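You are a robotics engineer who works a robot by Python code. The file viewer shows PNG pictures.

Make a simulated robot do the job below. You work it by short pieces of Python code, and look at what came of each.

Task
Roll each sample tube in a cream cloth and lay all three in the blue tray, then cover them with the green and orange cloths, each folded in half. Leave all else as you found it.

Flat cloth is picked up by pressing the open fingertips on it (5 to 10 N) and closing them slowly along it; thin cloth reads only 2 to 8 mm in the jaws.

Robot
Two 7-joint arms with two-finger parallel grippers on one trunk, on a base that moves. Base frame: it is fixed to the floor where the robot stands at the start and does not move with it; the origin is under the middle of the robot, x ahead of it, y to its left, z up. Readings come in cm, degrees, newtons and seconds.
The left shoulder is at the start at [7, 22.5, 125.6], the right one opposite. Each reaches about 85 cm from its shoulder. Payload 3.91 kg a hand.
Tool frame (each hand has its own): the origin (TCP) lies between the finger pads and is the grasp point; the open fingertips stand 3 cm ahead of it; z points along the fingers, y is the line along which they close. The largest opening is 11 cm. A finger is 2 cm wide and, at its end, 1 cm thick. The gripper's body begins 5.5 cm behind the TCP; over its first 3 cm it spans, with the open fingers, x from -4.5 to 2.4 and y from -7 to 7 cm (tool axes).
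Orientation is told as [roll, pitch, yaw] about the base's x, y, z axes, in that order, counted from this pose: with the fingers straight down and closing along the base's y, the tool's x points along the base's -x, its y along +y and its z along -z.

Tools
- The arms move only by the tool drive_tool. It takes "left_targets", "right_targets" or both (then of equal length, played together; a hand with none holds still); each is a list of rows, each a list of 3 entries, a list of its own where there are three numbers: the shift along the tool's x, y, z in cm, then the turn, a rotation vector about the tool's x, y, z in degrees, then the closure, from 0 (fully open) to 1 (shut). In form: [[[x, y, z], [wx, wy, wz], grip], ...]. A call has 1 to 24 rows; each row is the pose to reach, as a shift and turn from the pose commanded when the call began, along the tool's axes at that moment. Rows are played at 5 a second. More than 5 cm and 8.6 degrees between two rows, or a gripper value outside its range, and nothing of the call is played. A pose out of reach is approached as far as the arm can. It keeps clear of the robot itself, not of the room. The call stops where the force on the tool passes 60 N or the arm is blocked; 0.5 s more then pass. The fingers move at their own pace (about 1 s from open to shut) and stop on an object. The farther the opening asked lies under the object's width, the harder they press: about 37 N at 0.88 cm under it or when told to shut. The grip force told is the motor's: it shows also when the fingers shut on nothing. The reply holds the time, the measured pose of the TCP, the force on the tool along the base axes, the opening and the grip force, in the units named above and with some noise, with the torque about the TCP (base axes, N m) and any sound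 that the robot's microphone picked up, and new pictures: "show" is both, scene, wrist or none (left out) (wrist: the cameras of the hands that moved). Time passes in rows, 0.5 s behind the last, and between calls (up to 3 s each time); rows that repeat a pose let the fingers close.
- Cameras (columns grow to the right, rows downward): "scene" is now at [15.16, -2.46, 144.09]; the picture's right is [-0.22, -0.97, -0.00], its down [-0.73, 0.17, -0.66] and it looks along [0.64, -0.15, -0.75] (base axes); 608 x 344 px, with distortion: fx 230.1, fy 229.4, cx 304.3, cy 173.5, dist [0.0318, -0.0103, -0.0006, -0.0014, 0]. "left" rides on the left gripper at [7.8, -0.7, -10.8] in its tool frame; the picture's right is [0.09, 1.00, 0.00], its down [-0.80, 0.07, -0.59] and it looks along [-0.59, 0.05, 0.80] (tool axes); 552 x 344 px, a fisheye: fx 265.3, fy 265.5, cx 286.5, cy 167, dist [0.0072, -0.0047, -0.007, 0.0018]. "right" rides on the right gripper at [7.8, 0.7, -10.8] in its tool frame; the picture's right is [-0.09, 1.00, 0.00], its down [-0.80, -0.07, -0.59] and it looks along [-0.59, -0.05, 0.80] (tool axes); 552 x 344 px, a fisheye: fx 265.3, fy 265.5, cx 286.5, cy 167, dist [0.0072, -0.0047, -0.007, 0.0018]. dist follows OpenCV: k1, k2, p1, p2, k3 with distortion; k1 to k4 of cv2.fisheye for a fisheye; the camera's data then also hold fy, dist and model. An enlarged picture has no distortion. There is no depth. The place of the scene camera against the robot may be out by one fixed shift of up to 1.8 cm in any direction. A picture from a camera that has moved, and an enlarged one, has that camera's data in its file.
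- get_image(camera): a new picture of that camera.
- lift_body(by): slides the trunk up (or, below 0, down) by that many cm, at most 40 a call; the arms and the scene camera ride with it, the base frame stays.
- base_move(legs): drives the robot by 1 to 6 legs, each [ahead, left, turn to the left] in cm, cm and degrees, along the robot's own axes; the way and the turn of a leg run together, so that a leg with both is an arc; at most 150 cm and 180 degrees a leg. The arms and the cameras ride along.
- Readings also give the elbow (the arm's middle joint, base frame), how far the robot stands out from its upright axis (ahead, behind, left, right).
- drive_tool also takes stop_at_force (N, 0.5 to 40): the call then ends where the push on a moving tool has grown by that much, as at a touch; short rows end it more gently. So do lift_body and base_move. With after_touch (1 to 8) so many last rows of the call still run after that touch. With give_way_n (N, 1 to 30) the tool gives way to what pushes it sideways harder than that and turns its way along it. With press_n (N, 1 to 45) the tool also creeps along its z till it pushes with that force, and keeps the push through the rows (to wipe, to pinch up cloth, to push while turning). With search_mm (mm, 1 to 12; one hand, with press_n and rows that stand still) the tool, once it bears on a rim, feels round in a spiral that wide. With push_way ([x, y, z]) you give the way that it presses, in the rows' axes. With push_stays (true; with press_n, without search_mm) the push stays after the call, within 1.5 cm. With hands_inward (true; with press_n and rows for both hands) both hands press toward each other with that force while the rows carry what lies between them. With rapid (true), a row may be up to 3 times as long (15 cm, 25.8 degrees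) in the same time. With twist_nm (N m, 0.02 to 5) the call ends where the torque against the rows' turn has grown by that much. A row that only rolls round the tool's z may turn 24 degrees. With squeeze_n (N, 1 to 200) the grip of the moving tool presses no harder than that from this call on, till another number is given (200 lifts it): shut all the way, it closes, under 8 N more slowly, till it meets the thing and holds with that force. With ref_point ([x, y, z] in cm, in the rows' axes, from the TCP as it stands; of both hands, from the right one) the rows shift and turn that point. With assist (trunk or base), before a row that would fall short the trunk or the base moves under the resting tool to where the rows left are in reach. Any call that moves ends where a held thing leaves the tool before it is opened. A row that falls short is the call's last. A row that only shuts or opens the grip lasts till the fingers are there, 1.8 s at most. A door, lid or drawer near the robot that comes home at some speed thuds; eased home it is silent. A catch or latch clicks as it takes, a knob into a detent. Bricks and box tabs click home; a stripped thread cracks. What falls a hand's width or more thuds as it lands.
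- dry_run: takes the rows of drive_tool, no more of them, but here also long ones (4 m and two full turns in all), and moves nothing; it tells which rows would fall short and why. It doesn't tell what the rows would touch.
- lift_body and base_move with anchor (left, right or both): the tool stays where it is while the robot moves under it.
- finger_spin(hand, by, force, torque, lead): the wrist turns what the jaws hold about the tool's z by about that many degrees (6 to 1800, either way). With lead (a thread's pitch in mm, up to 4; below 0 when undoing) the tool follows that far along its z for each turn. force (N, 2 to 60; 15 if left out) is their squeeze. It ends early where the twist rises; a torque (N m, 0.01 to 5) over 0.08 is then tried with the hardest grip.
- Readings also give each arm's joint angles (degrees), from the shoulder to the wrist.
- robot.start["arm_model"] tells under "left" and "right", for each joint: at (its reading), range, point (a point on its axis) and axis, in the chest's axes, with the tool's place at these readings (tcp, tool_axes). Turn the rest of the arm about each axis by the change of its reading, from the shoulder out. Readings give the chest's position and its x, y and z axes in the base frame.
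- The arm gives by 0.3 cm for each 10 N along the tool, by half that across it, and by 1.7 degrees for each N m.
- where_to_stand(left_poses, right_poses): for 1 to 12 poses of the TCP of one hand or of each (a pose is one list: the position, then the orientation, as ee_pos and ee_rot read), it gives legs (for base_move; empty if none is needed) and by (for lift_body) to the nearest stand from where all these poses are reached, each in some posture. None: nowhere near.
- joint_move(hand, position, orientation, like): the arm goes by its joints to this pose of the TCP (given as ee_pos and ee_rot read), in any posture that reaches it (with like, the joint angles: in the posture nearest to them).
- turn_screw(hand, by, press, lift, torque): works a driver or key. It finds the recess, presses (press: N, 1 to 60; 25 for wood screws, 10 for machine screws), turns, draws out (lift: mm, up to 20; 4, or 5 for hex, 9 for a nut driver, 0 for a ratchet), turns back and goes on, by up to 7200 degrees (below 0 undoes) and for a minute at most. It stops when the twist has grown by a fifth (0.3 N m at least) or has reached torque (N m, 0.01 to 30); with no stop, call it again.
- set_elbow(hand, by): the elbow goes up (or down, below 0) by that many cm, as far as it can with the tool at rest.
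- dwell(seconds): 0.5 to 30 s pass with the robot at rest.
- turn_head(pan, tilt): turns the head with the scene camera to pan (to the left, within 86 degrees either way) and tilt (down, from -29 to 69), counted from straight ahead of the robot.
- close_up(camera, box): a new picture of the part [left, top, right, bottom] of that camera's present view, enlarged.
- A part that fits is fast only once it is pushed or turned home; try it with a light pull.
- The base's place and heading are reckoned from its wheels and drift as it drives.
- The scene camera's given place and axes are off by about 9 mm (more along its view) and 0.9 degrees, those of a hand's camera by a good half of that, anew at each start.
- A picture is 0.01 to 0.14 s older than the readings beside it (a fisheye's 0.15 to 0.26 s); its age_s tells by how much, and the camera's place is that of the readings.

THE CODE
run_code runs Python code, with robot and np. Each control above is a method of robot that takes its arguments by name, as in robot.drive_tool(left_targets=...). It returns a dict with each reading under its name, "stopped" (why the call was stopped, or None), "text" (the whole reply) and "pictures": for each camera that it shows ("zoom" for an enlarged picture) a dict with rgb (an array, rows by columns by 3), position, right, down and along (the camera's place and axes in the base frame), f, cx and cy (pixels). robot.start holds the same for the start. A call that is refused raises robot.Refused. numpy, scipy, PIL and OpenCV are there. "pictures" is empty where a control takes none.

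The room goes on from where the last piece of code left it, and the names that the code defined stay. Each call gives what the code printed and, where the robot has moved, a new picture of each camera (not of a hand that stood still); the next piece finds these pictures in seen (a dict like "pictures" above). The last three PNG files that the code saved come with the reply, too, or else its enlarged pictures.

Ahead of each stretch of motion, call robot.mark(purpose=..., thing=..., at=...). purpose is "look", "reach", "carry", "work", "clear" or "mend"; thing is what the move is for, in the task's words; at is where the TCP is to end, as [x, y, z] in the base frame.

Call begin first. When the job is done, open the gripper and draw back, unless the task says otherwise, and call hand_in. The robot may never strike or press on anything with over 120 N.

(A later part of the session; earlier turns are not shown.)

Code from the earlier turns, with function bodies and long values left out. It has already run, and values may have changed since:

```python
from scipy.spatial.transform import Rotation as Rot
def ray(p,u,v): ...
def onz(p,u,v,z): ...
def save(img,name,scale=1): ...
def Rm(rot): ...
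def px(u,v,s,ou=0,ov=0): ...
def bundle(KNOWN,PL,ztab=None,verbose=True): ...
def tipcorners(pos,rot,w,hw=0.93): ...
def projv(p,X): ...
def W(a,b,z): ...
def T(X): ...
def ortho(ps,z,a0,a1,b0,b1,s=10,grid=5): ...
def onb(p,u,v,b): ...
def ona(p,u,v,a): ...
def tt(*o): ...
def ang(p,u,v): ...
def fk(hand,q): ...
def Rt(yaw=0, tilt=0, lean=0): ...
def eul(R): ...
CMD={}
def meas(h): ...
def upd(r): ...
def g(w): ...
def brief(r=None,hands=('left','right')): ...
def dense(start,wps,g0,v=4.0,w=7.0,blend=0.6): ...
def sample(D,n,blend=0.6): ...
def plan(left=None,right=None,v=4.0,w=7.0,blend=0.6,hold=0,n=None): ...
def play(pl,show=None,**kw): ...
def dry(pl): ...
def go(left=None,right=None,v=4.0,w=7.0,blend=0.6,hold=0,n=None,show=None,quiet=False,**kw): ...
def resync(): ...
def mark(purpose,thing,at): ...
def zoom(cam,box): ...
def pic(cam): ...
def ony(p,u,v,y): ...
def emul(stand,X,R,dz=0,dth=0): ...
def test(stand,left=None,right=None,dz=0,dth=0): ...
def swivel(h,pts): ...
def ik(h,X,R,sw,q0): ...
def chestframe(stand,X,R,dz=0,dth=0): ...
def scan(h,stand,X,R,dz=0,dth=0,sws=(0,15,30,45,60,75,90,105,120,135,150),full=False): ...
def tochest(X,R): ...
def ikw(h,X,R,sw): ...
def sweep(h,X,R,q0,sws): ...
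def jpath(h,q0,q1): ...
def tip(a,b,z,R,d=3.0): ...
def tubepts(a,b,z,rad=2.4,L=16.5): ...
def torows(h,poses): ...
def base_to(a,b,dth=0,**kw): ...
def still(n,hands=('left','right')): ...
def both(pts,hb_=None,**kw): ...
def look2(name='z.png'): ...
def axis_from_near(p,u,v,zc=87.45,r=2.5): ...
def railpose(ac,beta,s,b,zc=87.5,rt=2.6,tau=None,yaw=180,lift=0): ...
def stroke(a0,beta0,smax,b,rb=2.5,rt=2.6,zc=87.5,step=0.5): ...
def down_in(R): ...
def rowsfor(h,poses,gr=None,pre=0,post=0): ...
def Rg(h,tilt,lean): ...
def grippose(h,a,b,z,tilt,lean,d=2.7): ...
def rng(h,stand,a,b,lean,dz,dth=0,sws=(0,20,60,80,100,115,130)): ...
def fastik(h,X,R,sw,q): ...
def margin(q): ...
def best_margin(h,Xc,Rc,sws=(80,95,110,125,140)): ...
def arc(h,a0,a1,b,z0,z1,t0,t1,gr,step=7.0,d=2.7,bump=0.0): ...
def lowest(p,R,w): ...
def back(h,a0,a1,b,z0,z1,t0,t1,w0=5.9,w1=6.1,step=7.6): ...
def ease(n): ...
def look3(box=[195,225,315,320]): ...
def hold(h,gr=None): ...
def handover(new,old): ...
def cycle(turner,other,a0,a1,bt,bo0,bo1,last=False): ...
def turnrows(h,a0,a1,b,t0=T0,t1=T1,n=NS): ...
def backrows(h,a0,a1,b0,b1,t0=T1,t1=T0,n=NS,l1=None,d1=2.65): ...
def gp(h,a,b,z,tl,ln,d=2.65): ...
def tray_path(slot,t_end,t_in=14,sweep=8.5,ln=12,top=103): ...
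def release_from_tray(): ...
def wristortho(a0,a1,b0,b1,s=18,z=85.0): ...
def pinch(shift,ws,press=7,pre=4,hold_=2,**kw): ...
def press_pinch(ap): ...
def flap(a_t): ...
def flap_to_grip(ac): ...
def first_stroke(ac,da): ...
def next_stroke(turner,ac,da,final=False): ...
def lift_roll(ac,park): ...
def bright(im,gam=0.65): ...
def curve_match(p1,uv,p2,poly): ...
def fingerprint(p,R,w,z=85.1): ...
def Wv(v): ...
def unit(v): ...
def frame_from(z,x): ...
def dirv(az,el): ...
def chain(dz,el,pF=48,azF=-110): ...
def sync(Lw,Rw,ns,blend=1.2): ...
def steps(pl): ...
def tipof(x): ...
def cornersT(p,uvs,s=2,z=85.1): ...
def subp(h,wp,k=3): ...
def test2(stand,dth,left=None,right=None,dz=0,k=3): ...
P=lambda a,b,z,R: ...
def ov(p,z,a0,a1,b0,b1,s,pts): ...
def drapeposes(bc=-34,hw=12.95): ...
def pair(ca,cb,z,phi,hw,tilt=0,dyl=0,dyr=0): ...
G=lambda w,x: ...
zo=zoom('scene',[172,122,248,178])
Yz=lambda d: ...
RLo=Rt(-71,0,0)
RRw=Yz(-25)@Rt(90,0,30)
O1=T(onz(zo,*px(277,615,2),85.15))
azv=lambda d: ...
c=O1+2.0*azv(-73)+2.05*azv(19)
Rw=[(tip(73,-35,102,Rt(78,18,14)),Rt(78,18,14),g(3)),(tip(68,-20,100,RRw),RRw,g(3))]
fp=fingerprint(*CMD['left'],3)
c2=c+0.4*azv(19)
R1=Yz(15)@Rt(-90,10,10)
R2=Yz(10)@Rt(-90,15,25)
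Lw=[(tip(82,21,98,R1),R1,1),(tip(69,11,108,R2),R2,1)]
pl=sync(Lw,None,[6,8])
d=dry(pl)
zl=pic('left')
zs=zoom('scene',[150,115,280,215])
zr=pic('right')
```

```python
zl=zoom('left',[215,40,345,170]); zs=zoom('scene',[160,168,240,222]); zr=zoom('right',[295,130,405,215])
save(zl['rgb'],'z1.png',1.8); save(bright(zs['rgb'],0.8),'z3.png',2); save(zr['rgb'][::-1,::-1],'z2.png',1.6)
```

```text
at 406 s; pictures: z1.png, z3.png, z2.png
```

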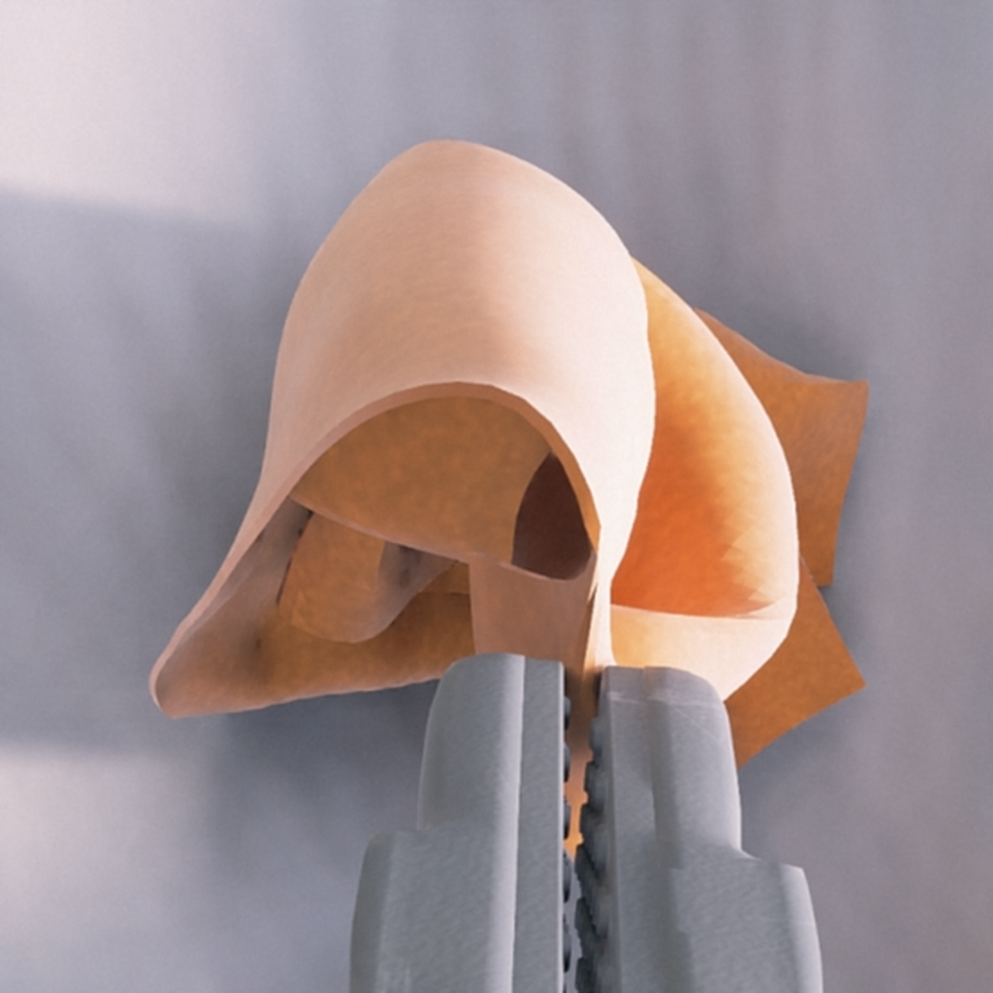

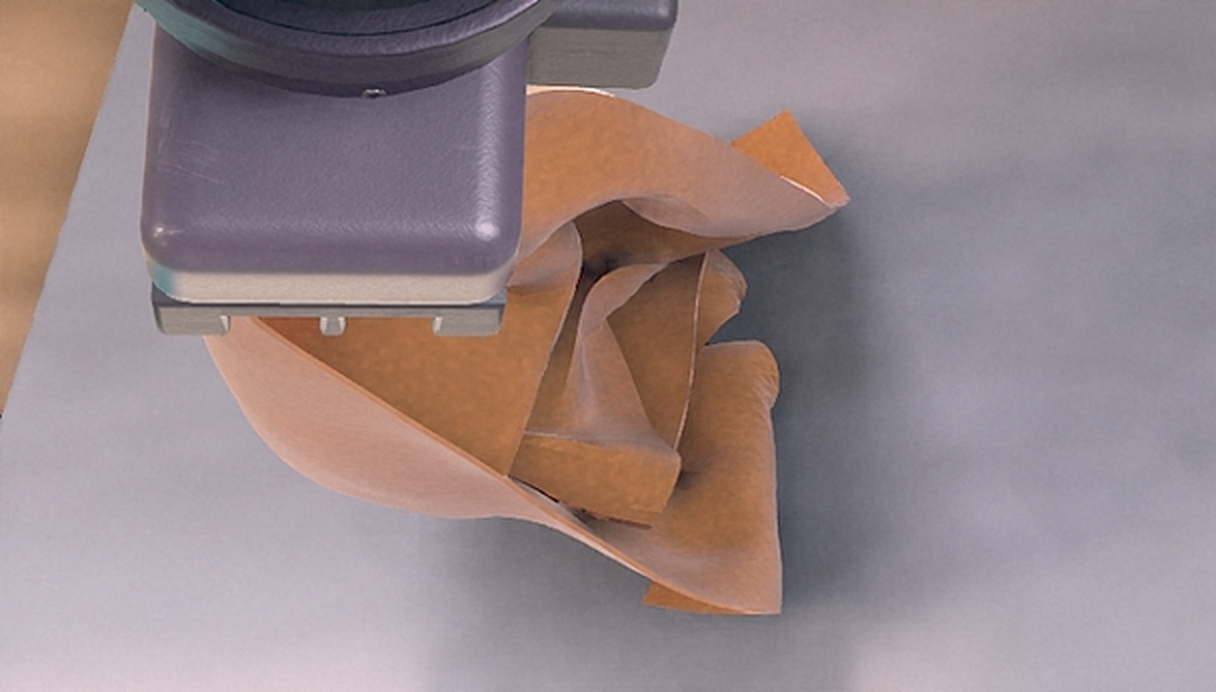

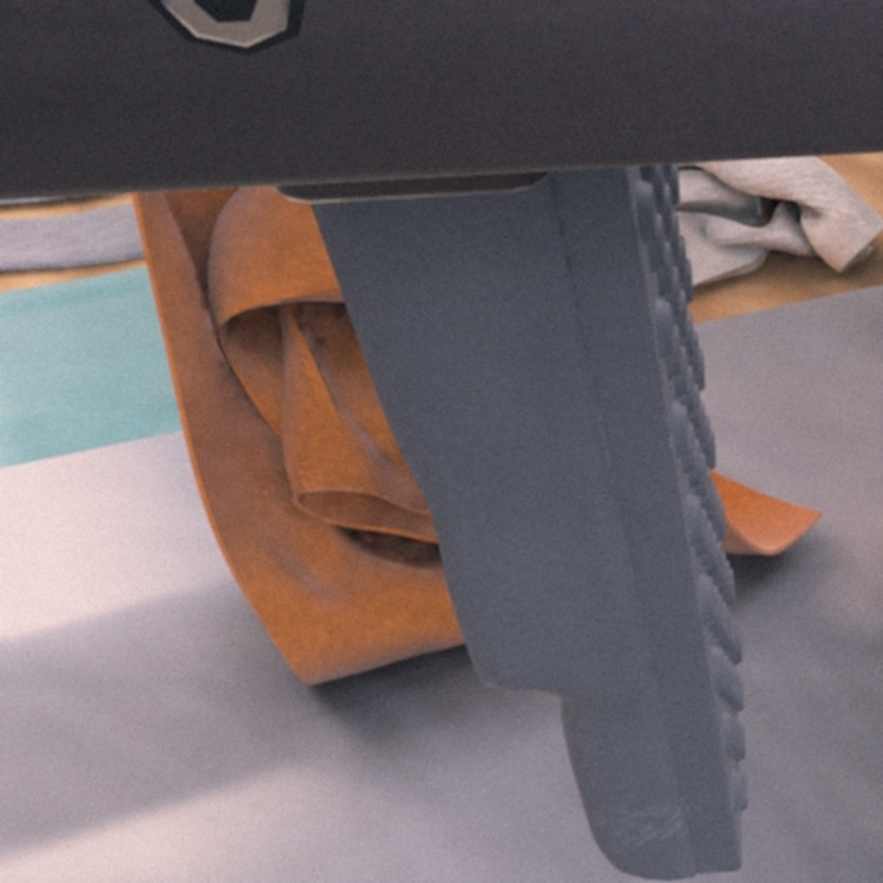

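```python
R3=Yz(5)@Rt(-90,18,0); R4=Yz(0)@Rt(-90,22,-30)
Lw=[(tip(73,8,118,R3),R3,1),(tip(76,2,129,R4),R4,1)]
pl=sync(Lw,None,[6,6]); steps(pl); d=dry(pl)
if 'every row' in d['text']:
    mark('work','orange cloth',Lw[-1][0]); r=play(pl); brief(r)
zl=pic('left'); zs=zoom('scene',[120,50,300,200]); zr=pic('right')
save(bright(zl['rgb'],0.9),'z1.png',1.6); save(bright(zs['rgb'],0.8),'z3.png',2); save(zr['rgb'],'z2.png',1.6)
```

```text
left max step 1.94 cm 5.0 deg 14
dry(14 rows): every row is in reach
t 410.2 stopped: None
  left T [ 74.82   3.48 131.11] rot [21.9, -30.0, -96.4] F [-1.27  0.55 -1.6 ] w 0.18 gf 5.7 elb [ 48.26  35.26 138.5 ] q [167.4, 90.7, -130.6, 134.0, -79.2, 20.5, 69.8]
  right T [ 67.42 -21.4  102.57] rot [-0.1, -29.8, 58.2] F [ 1.03  0.63 -1.4 ] w 2.96 gf 0.0 elb [ 53.75 -59.76 134.2 ] q [83.3, 38.8, -108.6, 119.7, -41.3, -15.7, 85.2]
  > left joints allow a turn about the tool's z of: [240.0, -100.0]
at 412 s; pictures: scene, left, z1.png, z3.png, z2.png
```

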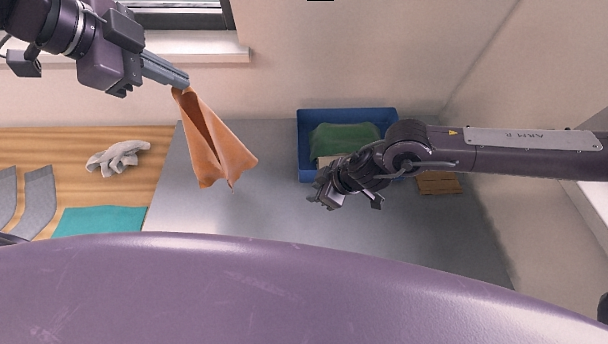

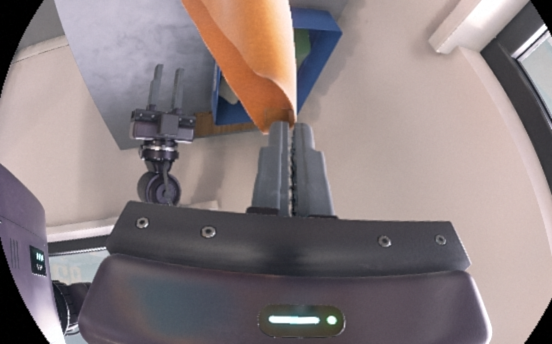

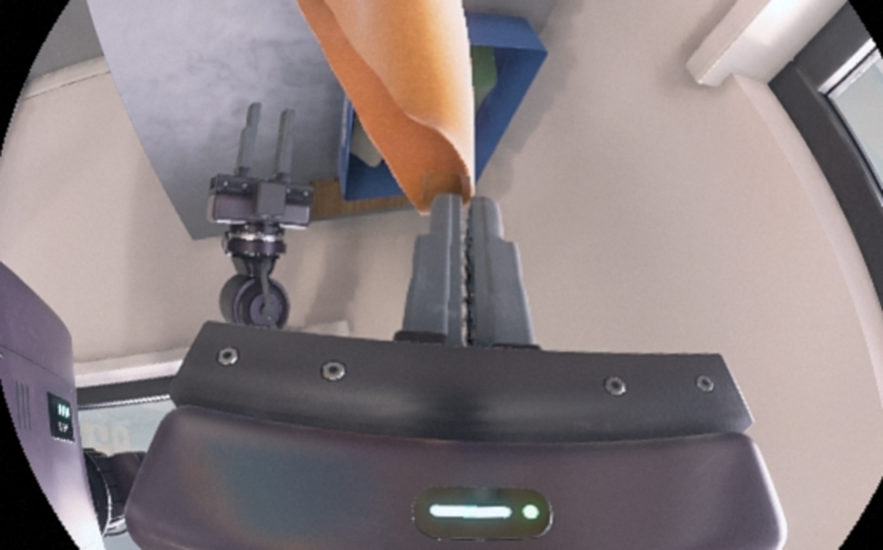

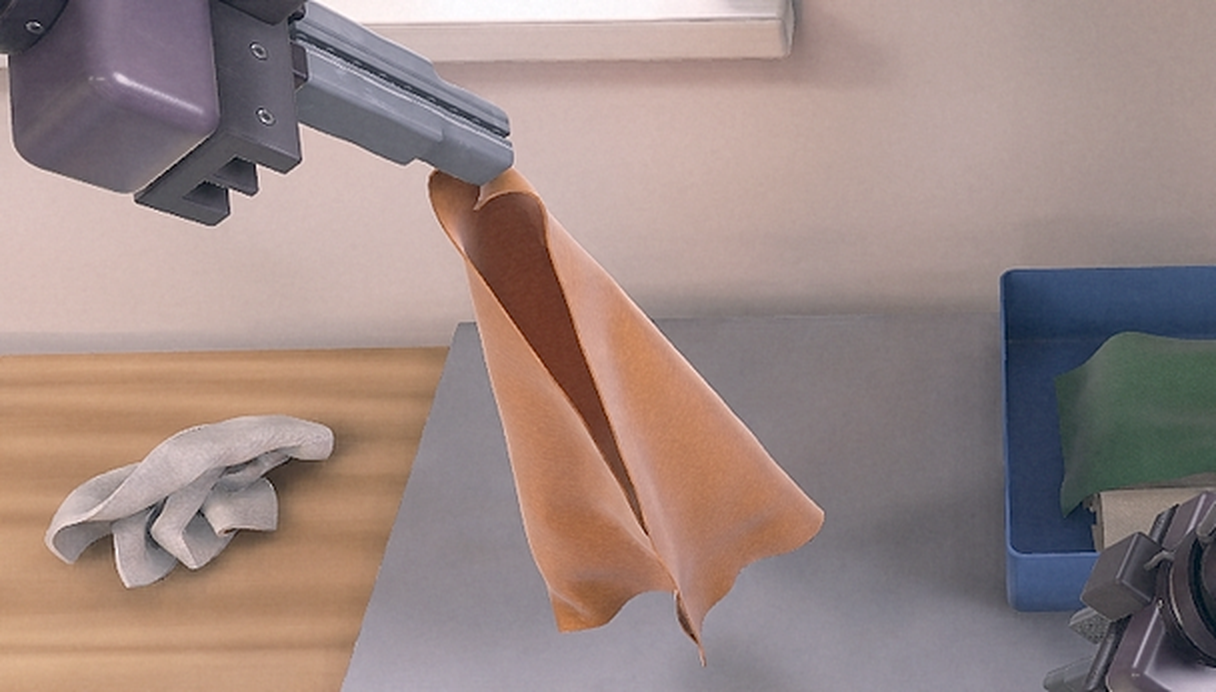

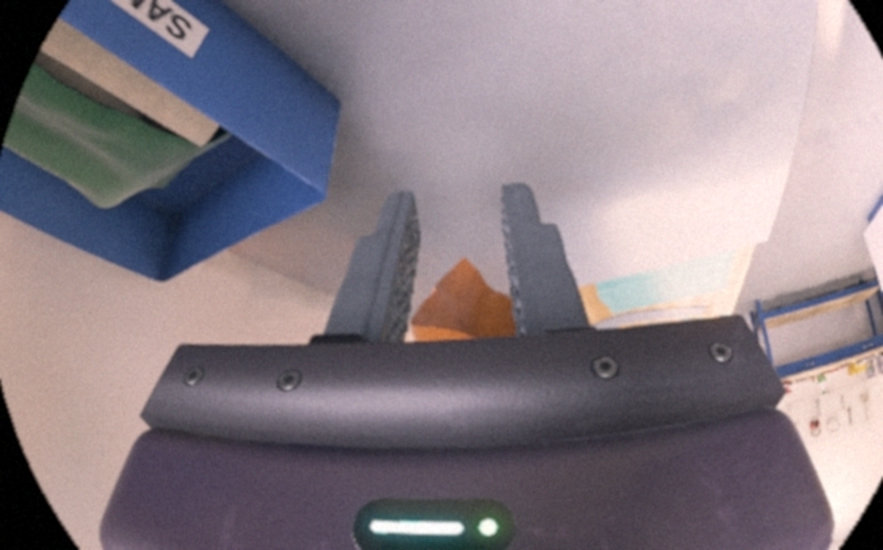

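```python
zs2=zoom('scene',[190,145,265,195]); zr2=zoom('right',[245,150,335,215]); zl2=zoom('left',[170,0,320,140])
save(bright(zs2['rgb'],0.8),'z3.png',2); save(zr2['rgb'][::-1,::-1],'z2.png',1.4); save(zl2['rgb'],'z1.png',1.4)
G0=CMD['left'][0]+3*CMD['left'][1][:,2]; print('grip',T(G0),'cam',T(zs['position']))
def onsph(p,u,v,C,r):
    o,d=ray(p,u,v); d=unit(d); b=(o-C)@d; c_=(o-C)@(o-C)-r*r; D=b*b-c_
    return [T(o+d*(-b+s_*np.sqrt(D))) for s_ in (-1,1)] if D>0 else None
for rr in (25,27,29): print(rr,'O2',onsph(zs,*px(703,666,2),G0,rr)[1],'O4',onsph(zs,*px(675,592,2),G0,rr)[1])
for rr in (36,38,40,42): print(rr,'O3',onsph(zr,*px(464,258,1.6),G0,rr))
```

```text
grip [ 76.   2. 129.] cam [ 42.59 -16.56 155.4 ]
25 O2 [ 65.04  -1.23 106.76] O4 [ 70.44   1.47 104.63]
27 O2 [ 66.37  -0.32 103.88] O4 [ 71.7    2.28 102.35]
29 O2 [ 67.56   0.5  101.3 ] O4 [ 72.88   3.05 100.19]
36 O3 [array([ 67.97, -20.3 , 101.9 ]), array([76.07, -4.93, 93.67])]
38 O3 [array([ 65.49, -25.01, 104.43]), array([78.56, -0.22, 91.15])]
40 O3 [array([ 63.63, -28.53, 106.31]), array([80.41,  3.3 , 89.27])]
42 O3 [array([ 62.05, -31.54, 107.92]), array([82.  ,  6.31, 87.65])]
at 414 s; pictures: z3.png, z2.png, z1.png
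```

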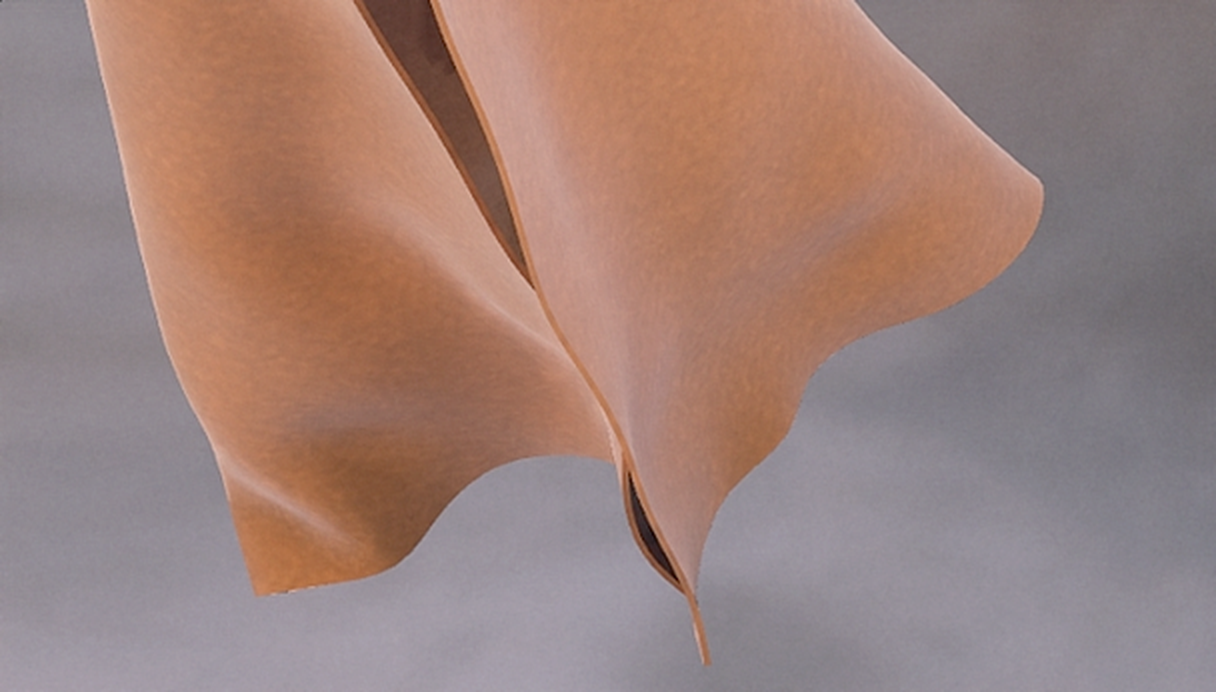

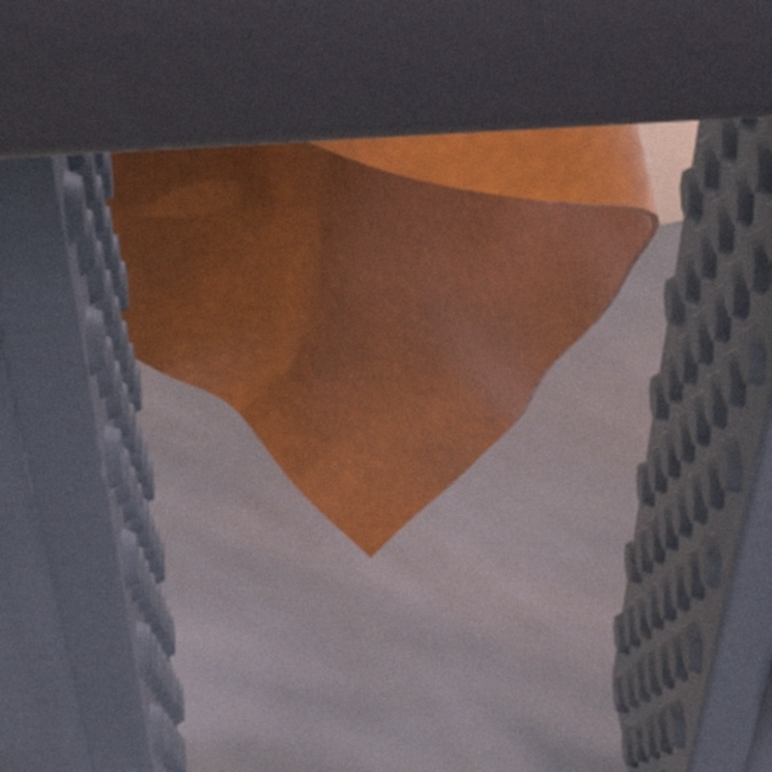

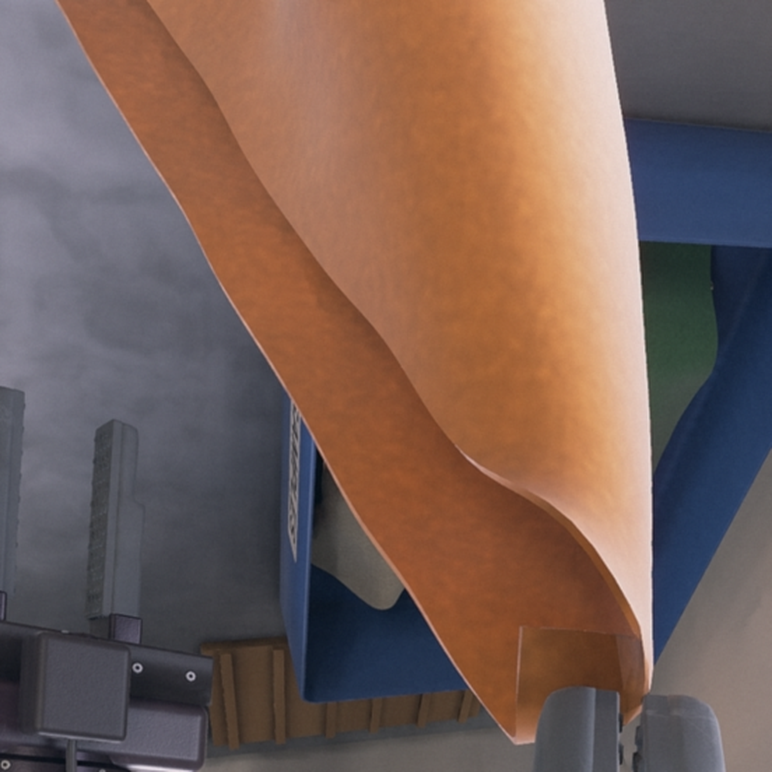

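```python
R5=Yz(50)@Rt(-90,22,-30)
RRg=Yz(-27)@Rt(90,0,82)
Lw=[(tip(78,-2,131,R5),R5,1)]
Rw=[(tip(68.5,-21,106,RRg),RRg,g(2.4))]
pl=sync(Lw,Rw,[11]); steps(pl); d=dry(pl)
if 'every row' in d['text']:
    mark('reach','orange cloth',tip(74,-10,107,RRg)); r=play(pl); brief(r)
zl=pic('left'); zs=zoom('scene',[150,60,330,200]); zr=pic('right')
save(bright(zl['rgb'],0.9),'z1.png',1.6); save(bright(zs['rgb'],0.8),'z3.png',2); save(bright(zr['rgb'],0.9),'z2.png',2)
```

```text
left max step 0.52 cm 4.5 deg 13
right max step 0.40 cm 4.6 deg 13
dry(13 rows): every row is in reach
t 417.7 stopped: None
  left T [ 76.15  -1.87 133.12] rot [22.0, -30.1, -46.7] F [-2.7   0.69 -0.6 ] w 0.18 gf 5.4 elb [ 54.63  26.66 155.  ] q [154.5, 52.6, -116.2, 137.1, -81.3, 8.0, 145.8]
  right T [ 67.2  -23.68 106.42] rot [-0.2, -81.9, 56.3] F [0.5  0.87 1.9 ] w 2.37 gf 0.1 elb [ 41.65 -65.53 128.4 ] q [58.4, 60.5, -112.4, 116.8, 18.8, 17.2, 49.7]
  > left joints allow a turn about the tool's z of: [320.0, -20.0]
  > right joints allow a turn about the tool's z of: [130.0, -230.0]
at 419 s; pictures: scene, right, left, z1.png, z3.png, z2.png
```

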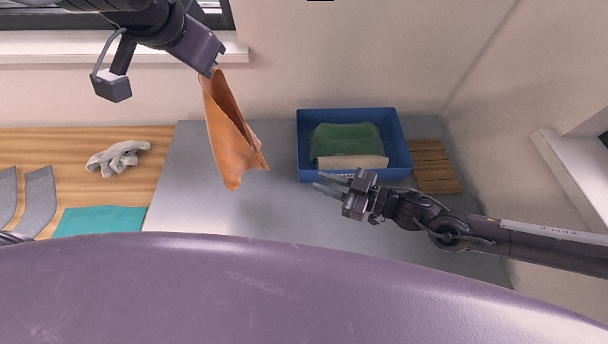

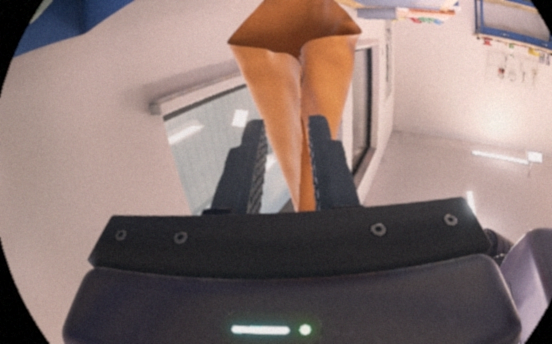

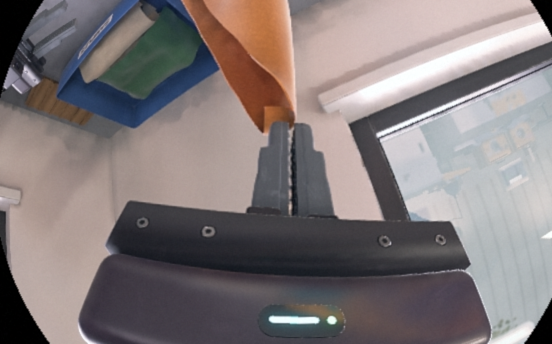

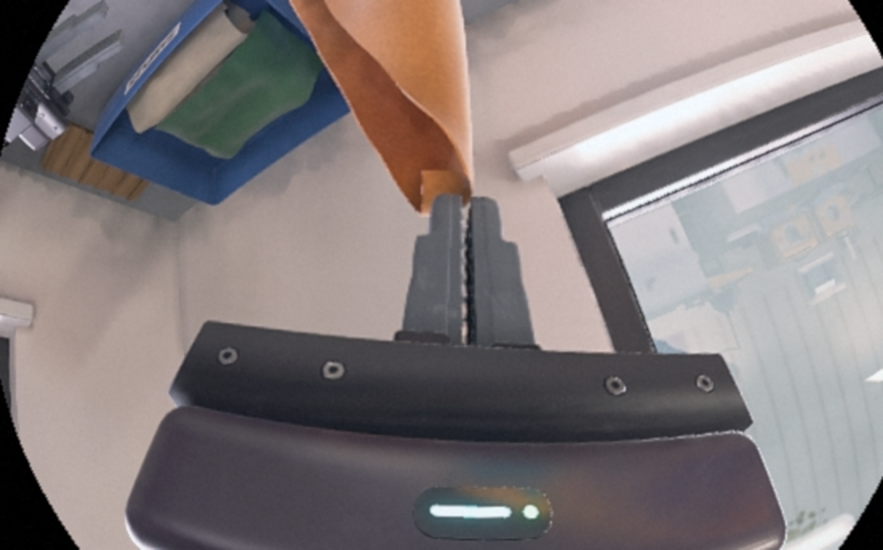

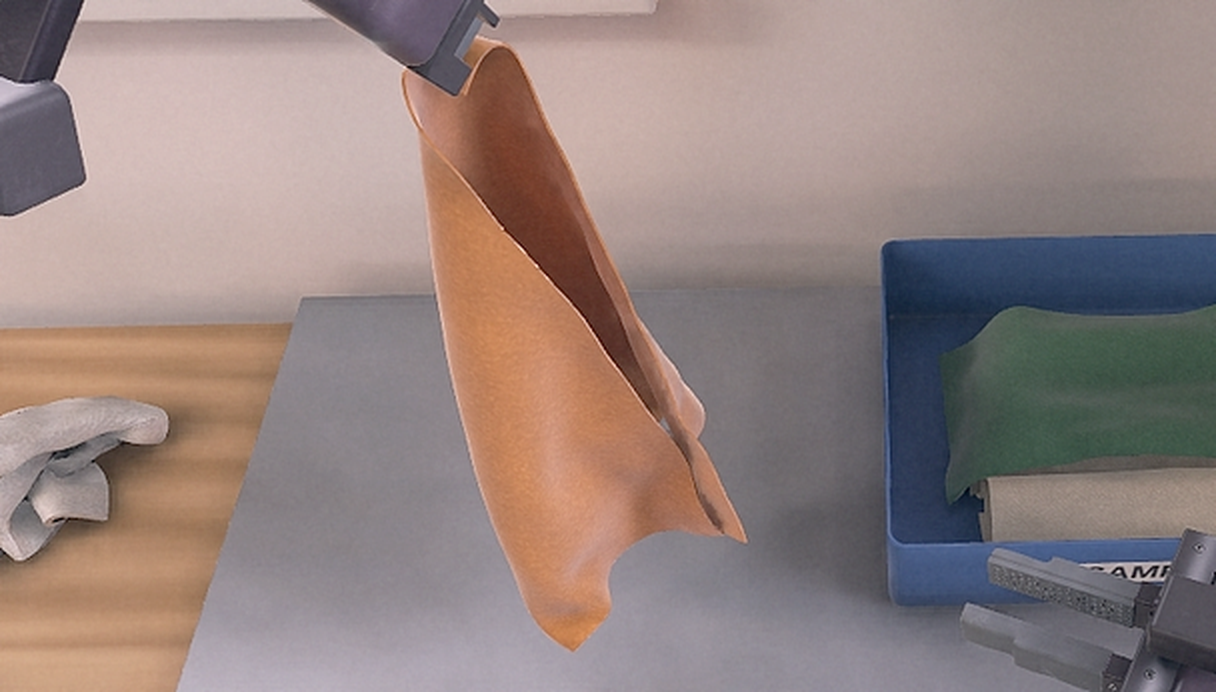

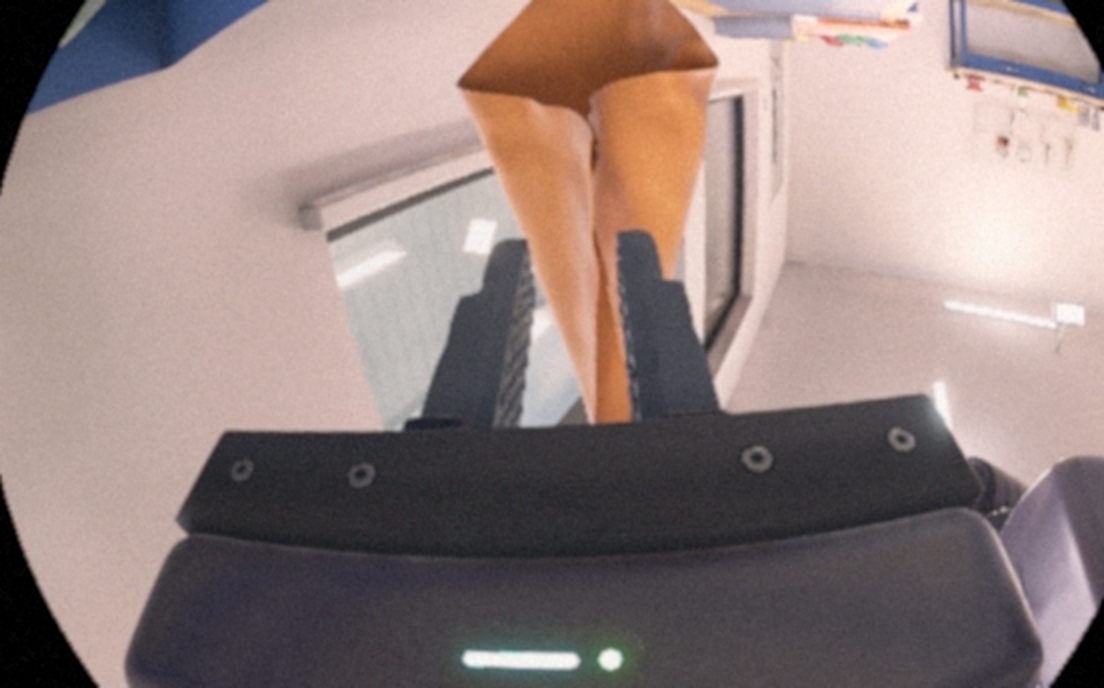

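```python
zs2=zoom('scene',[232,135,282,185]); zr2=zoom('right',[262,30,332,120])
save(bright(zs2['rgb'],0.8),'z3.png',2); save(bright(zr2['rgb'],0.9),'z2.png',2)
```

```text
at 420 s; pictures: z3.png, z2.png
```

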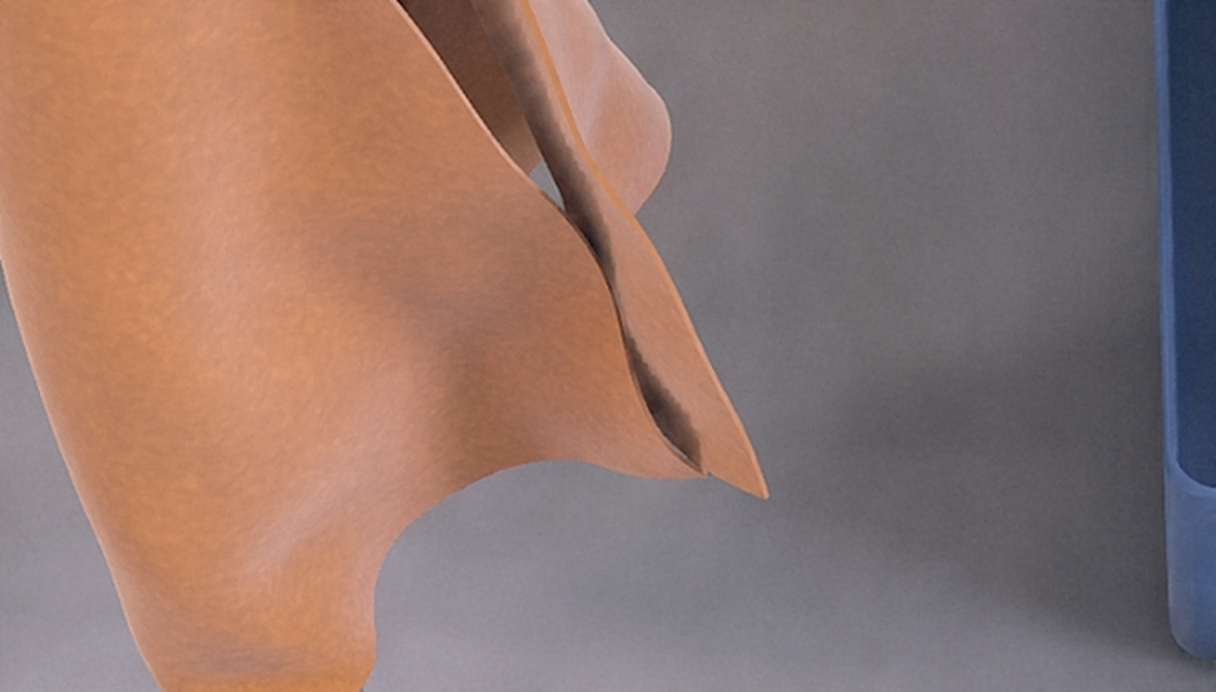

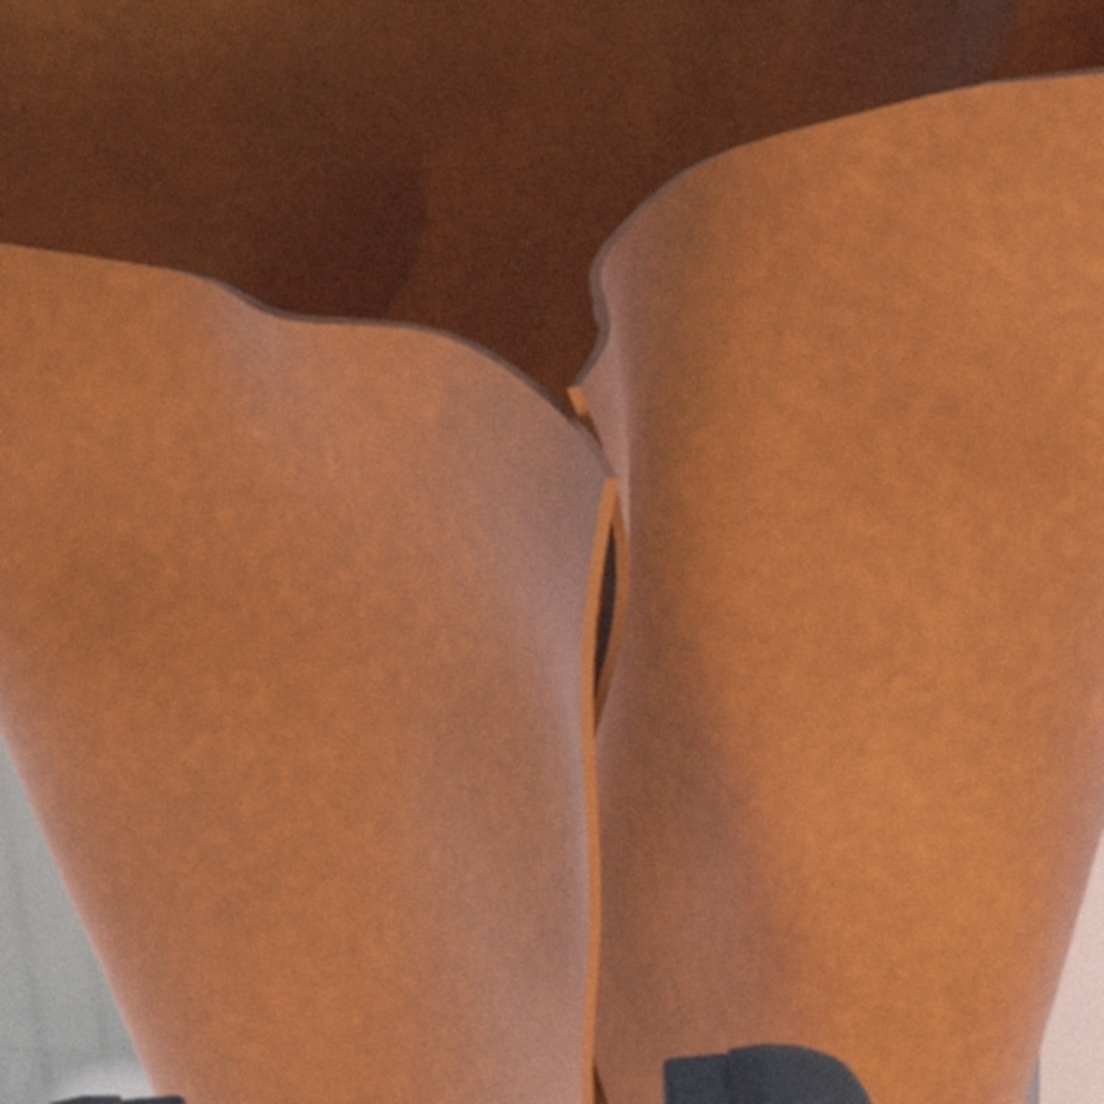

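```python
pR_,RR_=meas('right')
def intool(X): return np.round(RR_.T@(Wv(X)-pR_),2)
O2,e=tt((zs2,*px(767,498,2)),(zr2,*px(612,478,2))); print('O2',O2,e,intool(O2))
O4,e=tt((zs2,*px(705,476,2)),(zr2,*px(573,388,2))); print('O4',O4,e,intool(O4))
E2=[px(u,v,2) for u,v in [(612,478),(597,560),(588,640),(588,740),(594,850),(594,950),(588,1100)]]
E4=[px(u,v,2) for u,v in [(573,388),(600,450),(618,510),(624,560),(615,640),(598,720),(594,850),(600,1100)]]
for u,v in [(745,430),(710,360),(675,290),(635,220),(590,160)]:
    X,e=curve_match(zs2,px(u,v,2),zr2,E2); print('edge2',X,e,intool(X))
for u,v in [(665,435),(640,395),(622,330),(605,275),(570,220),(520,170)]:
    X,e=curve_match(zs2,px(u,v,2),zr2,E4); print('edge4',X,e,intool(X))
print('dist O2',np.linalg.norm(O2-tipof(CMD['left'])))
```

```text
O2 [ 73.01  -8.98 103.58] [0.07, 0.07] [ 0.6   1.52 15.97]
O4 [ 73.94  -7.69 102.93] [0.1, 0.1] [ 1.02  1.28 17.63]
edge2 [ 73.54  -8.71 105.05] 0.0 [-0.93  1.17 16.25]
edge2 [ 73.78  -8.34 107.1 ] 0.01 [-3.02  1.13 16.39]
edge2 [ 74.09  -7.97 108.9 ] 0.01 [-4.87  1.02 16.61]
edge2 [ 74.63  -7.36 110.09] 0.26 [-6.16  0.82 17.22]
edge2 [ 75.31  -6.49 110.56] 0.77 [-6.77  0.6  18.23]
edge4 [ 73.9   -7.11 104.36] 0.0 [-0.47  1.59 17.92]
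edge4 [ 74.17  -6.78 105.36] 0.0 [-1.52  1.49 18.19]
edge4 [ 74.53  -6.69 106.99] 0.01 [-3.16  1.21 18.2 ]
edge4 [ 74.65  -6.65 108.59] 0.01 [-4.77  1.12 18.06]
edge4 [ 74.88  -6.26 109.96] 0.01 [-6.19  1.09 18.32]
edge4 [ 75.35  -5.47 110.72] 0.14 [-7.06  1.03 19.12]
dist O2 28.732969215432696
at 420 s; pictures: none, as the robot has not moved
```

```python
PGo=pR_+RR_@np.array([-1.6,1.15,14.75])
go(right=[(pR_+RR_@np.array([-1.4,1.1,9]),RR_,g(2.2)),(PGo,RR_,g(1.8),1.5)],v=2.5,hold=1)
zs3=zoom('scene',[240,140,290,185]); zr3=zoom('right',[245,70,335,170])
save(bright(zs3['rgb'],0.8),'z3.png',2); save(bright(zr3['rgb'],0.7),'z2.png',1.6)
```

```text
t 422.5 stopped: None
  right T [ 72.97  -9.98 105.91] rot [0.6, -81.8, 55.6] F [0.97 1.12 0.7 ] w 1.74 gf 0.0 elb [ 50.92 -57.07 122.5 ] q [55.5, 34.1, -105.4, 103.8, 17.3, 2.8, 53.4]
  > right joints allow a turn about the tool's z of: [170.0, -250.0]
at 422 s; pictures: scene, right, z3.png, z2.png
```

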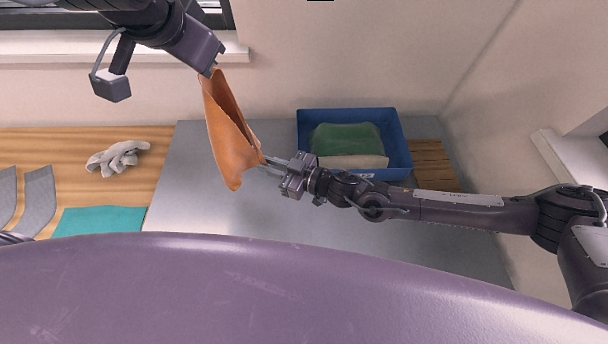

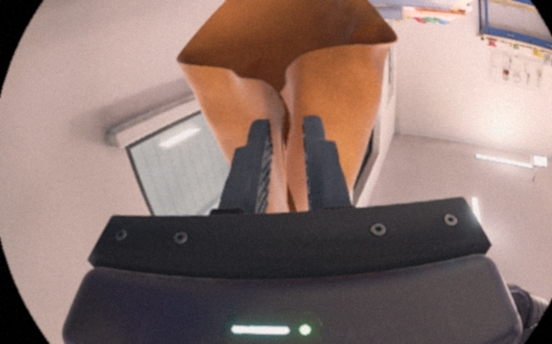

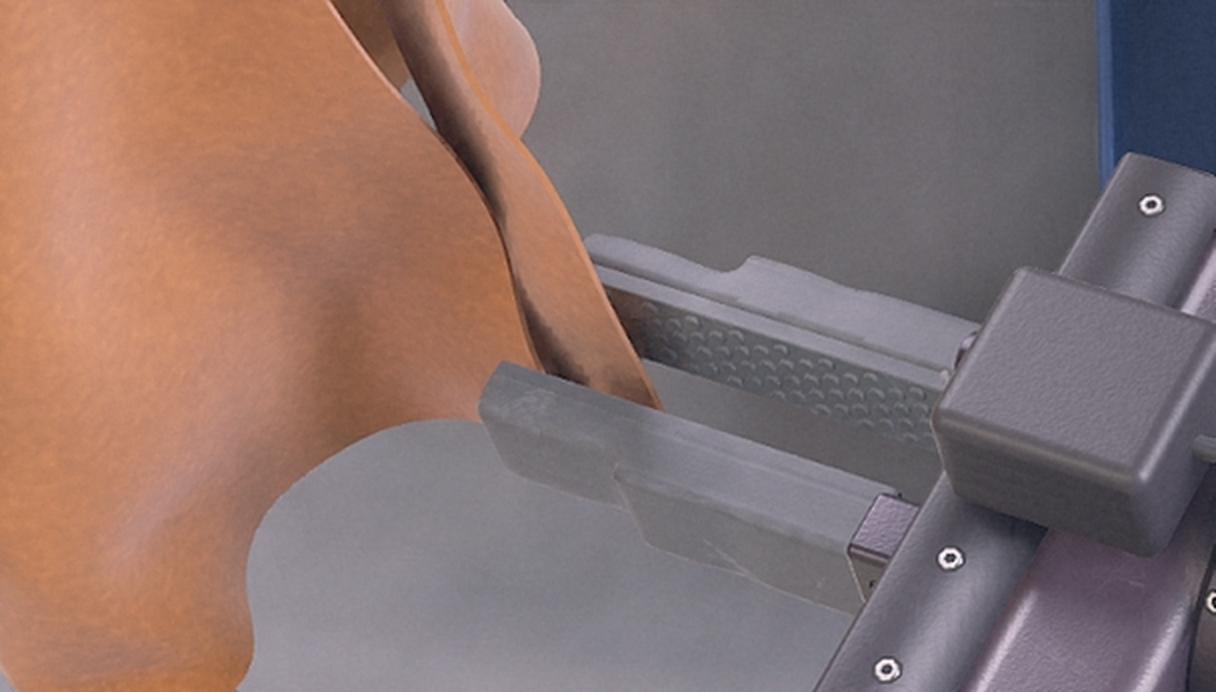

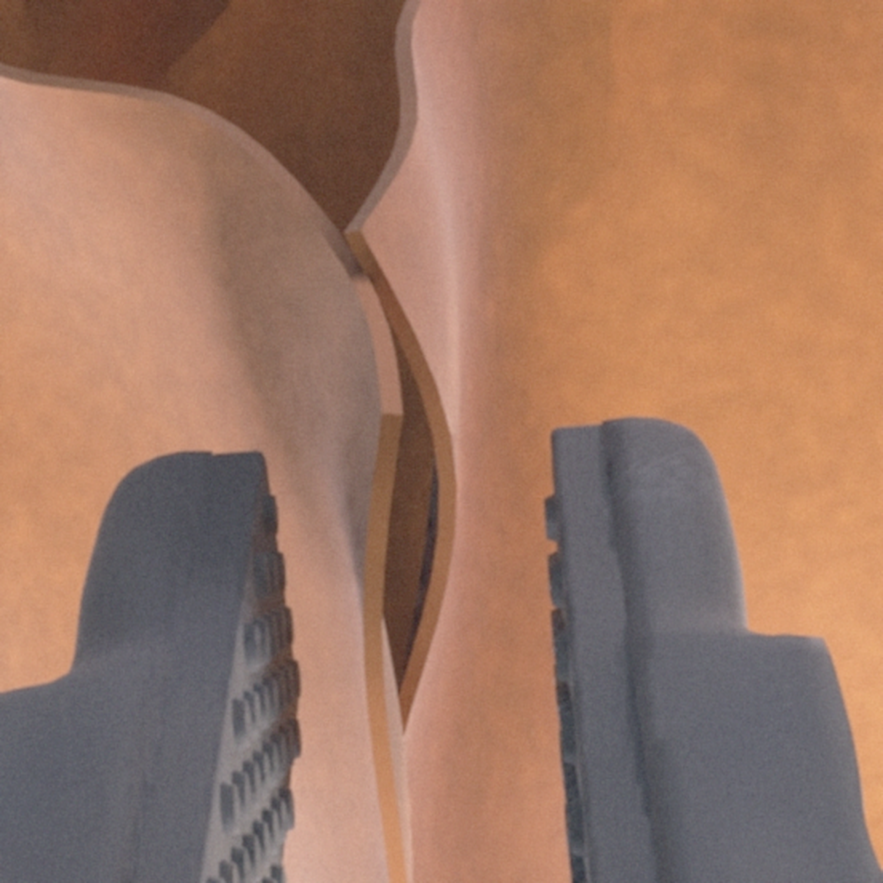

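```python
r=play({'right':[(PGo,RR_,1.0)]}); brief(r,['right'])
zs3=zoom('scene',[240,140,290,185]); zr3=zoom('right',[245,70,335,170])
save(bright(zs3['rgb'],0.8),'z3.png',1.5); save(bright(zr3['rgb'],0.7),'z2.png',1.4)
print(tipof(CMD['right']),np.linalg.norm(tipof(CMD['right'])-tipof(CMD['left'])))
```

```text
t 423.2 stopped: None
  right T [ 72.89 -10.03 105.94] rot [0.9, -81.8, 55.2] F [0.8  1.71 1.2 ] w 0.22 gf 36.9 elb [ 50.82 -57.08 122.5 ] q [55.5, 34.2, -105.4, 104.0, 17.2, 2.7, 53.4]
  > right joints allow a turn about the tool's z of: [170.0, -250.0]
[ 74.28  -7.31 105.5 ] 26.309208337716594
at 424 s; pictures: scene, right, z3.png, z2.png
```

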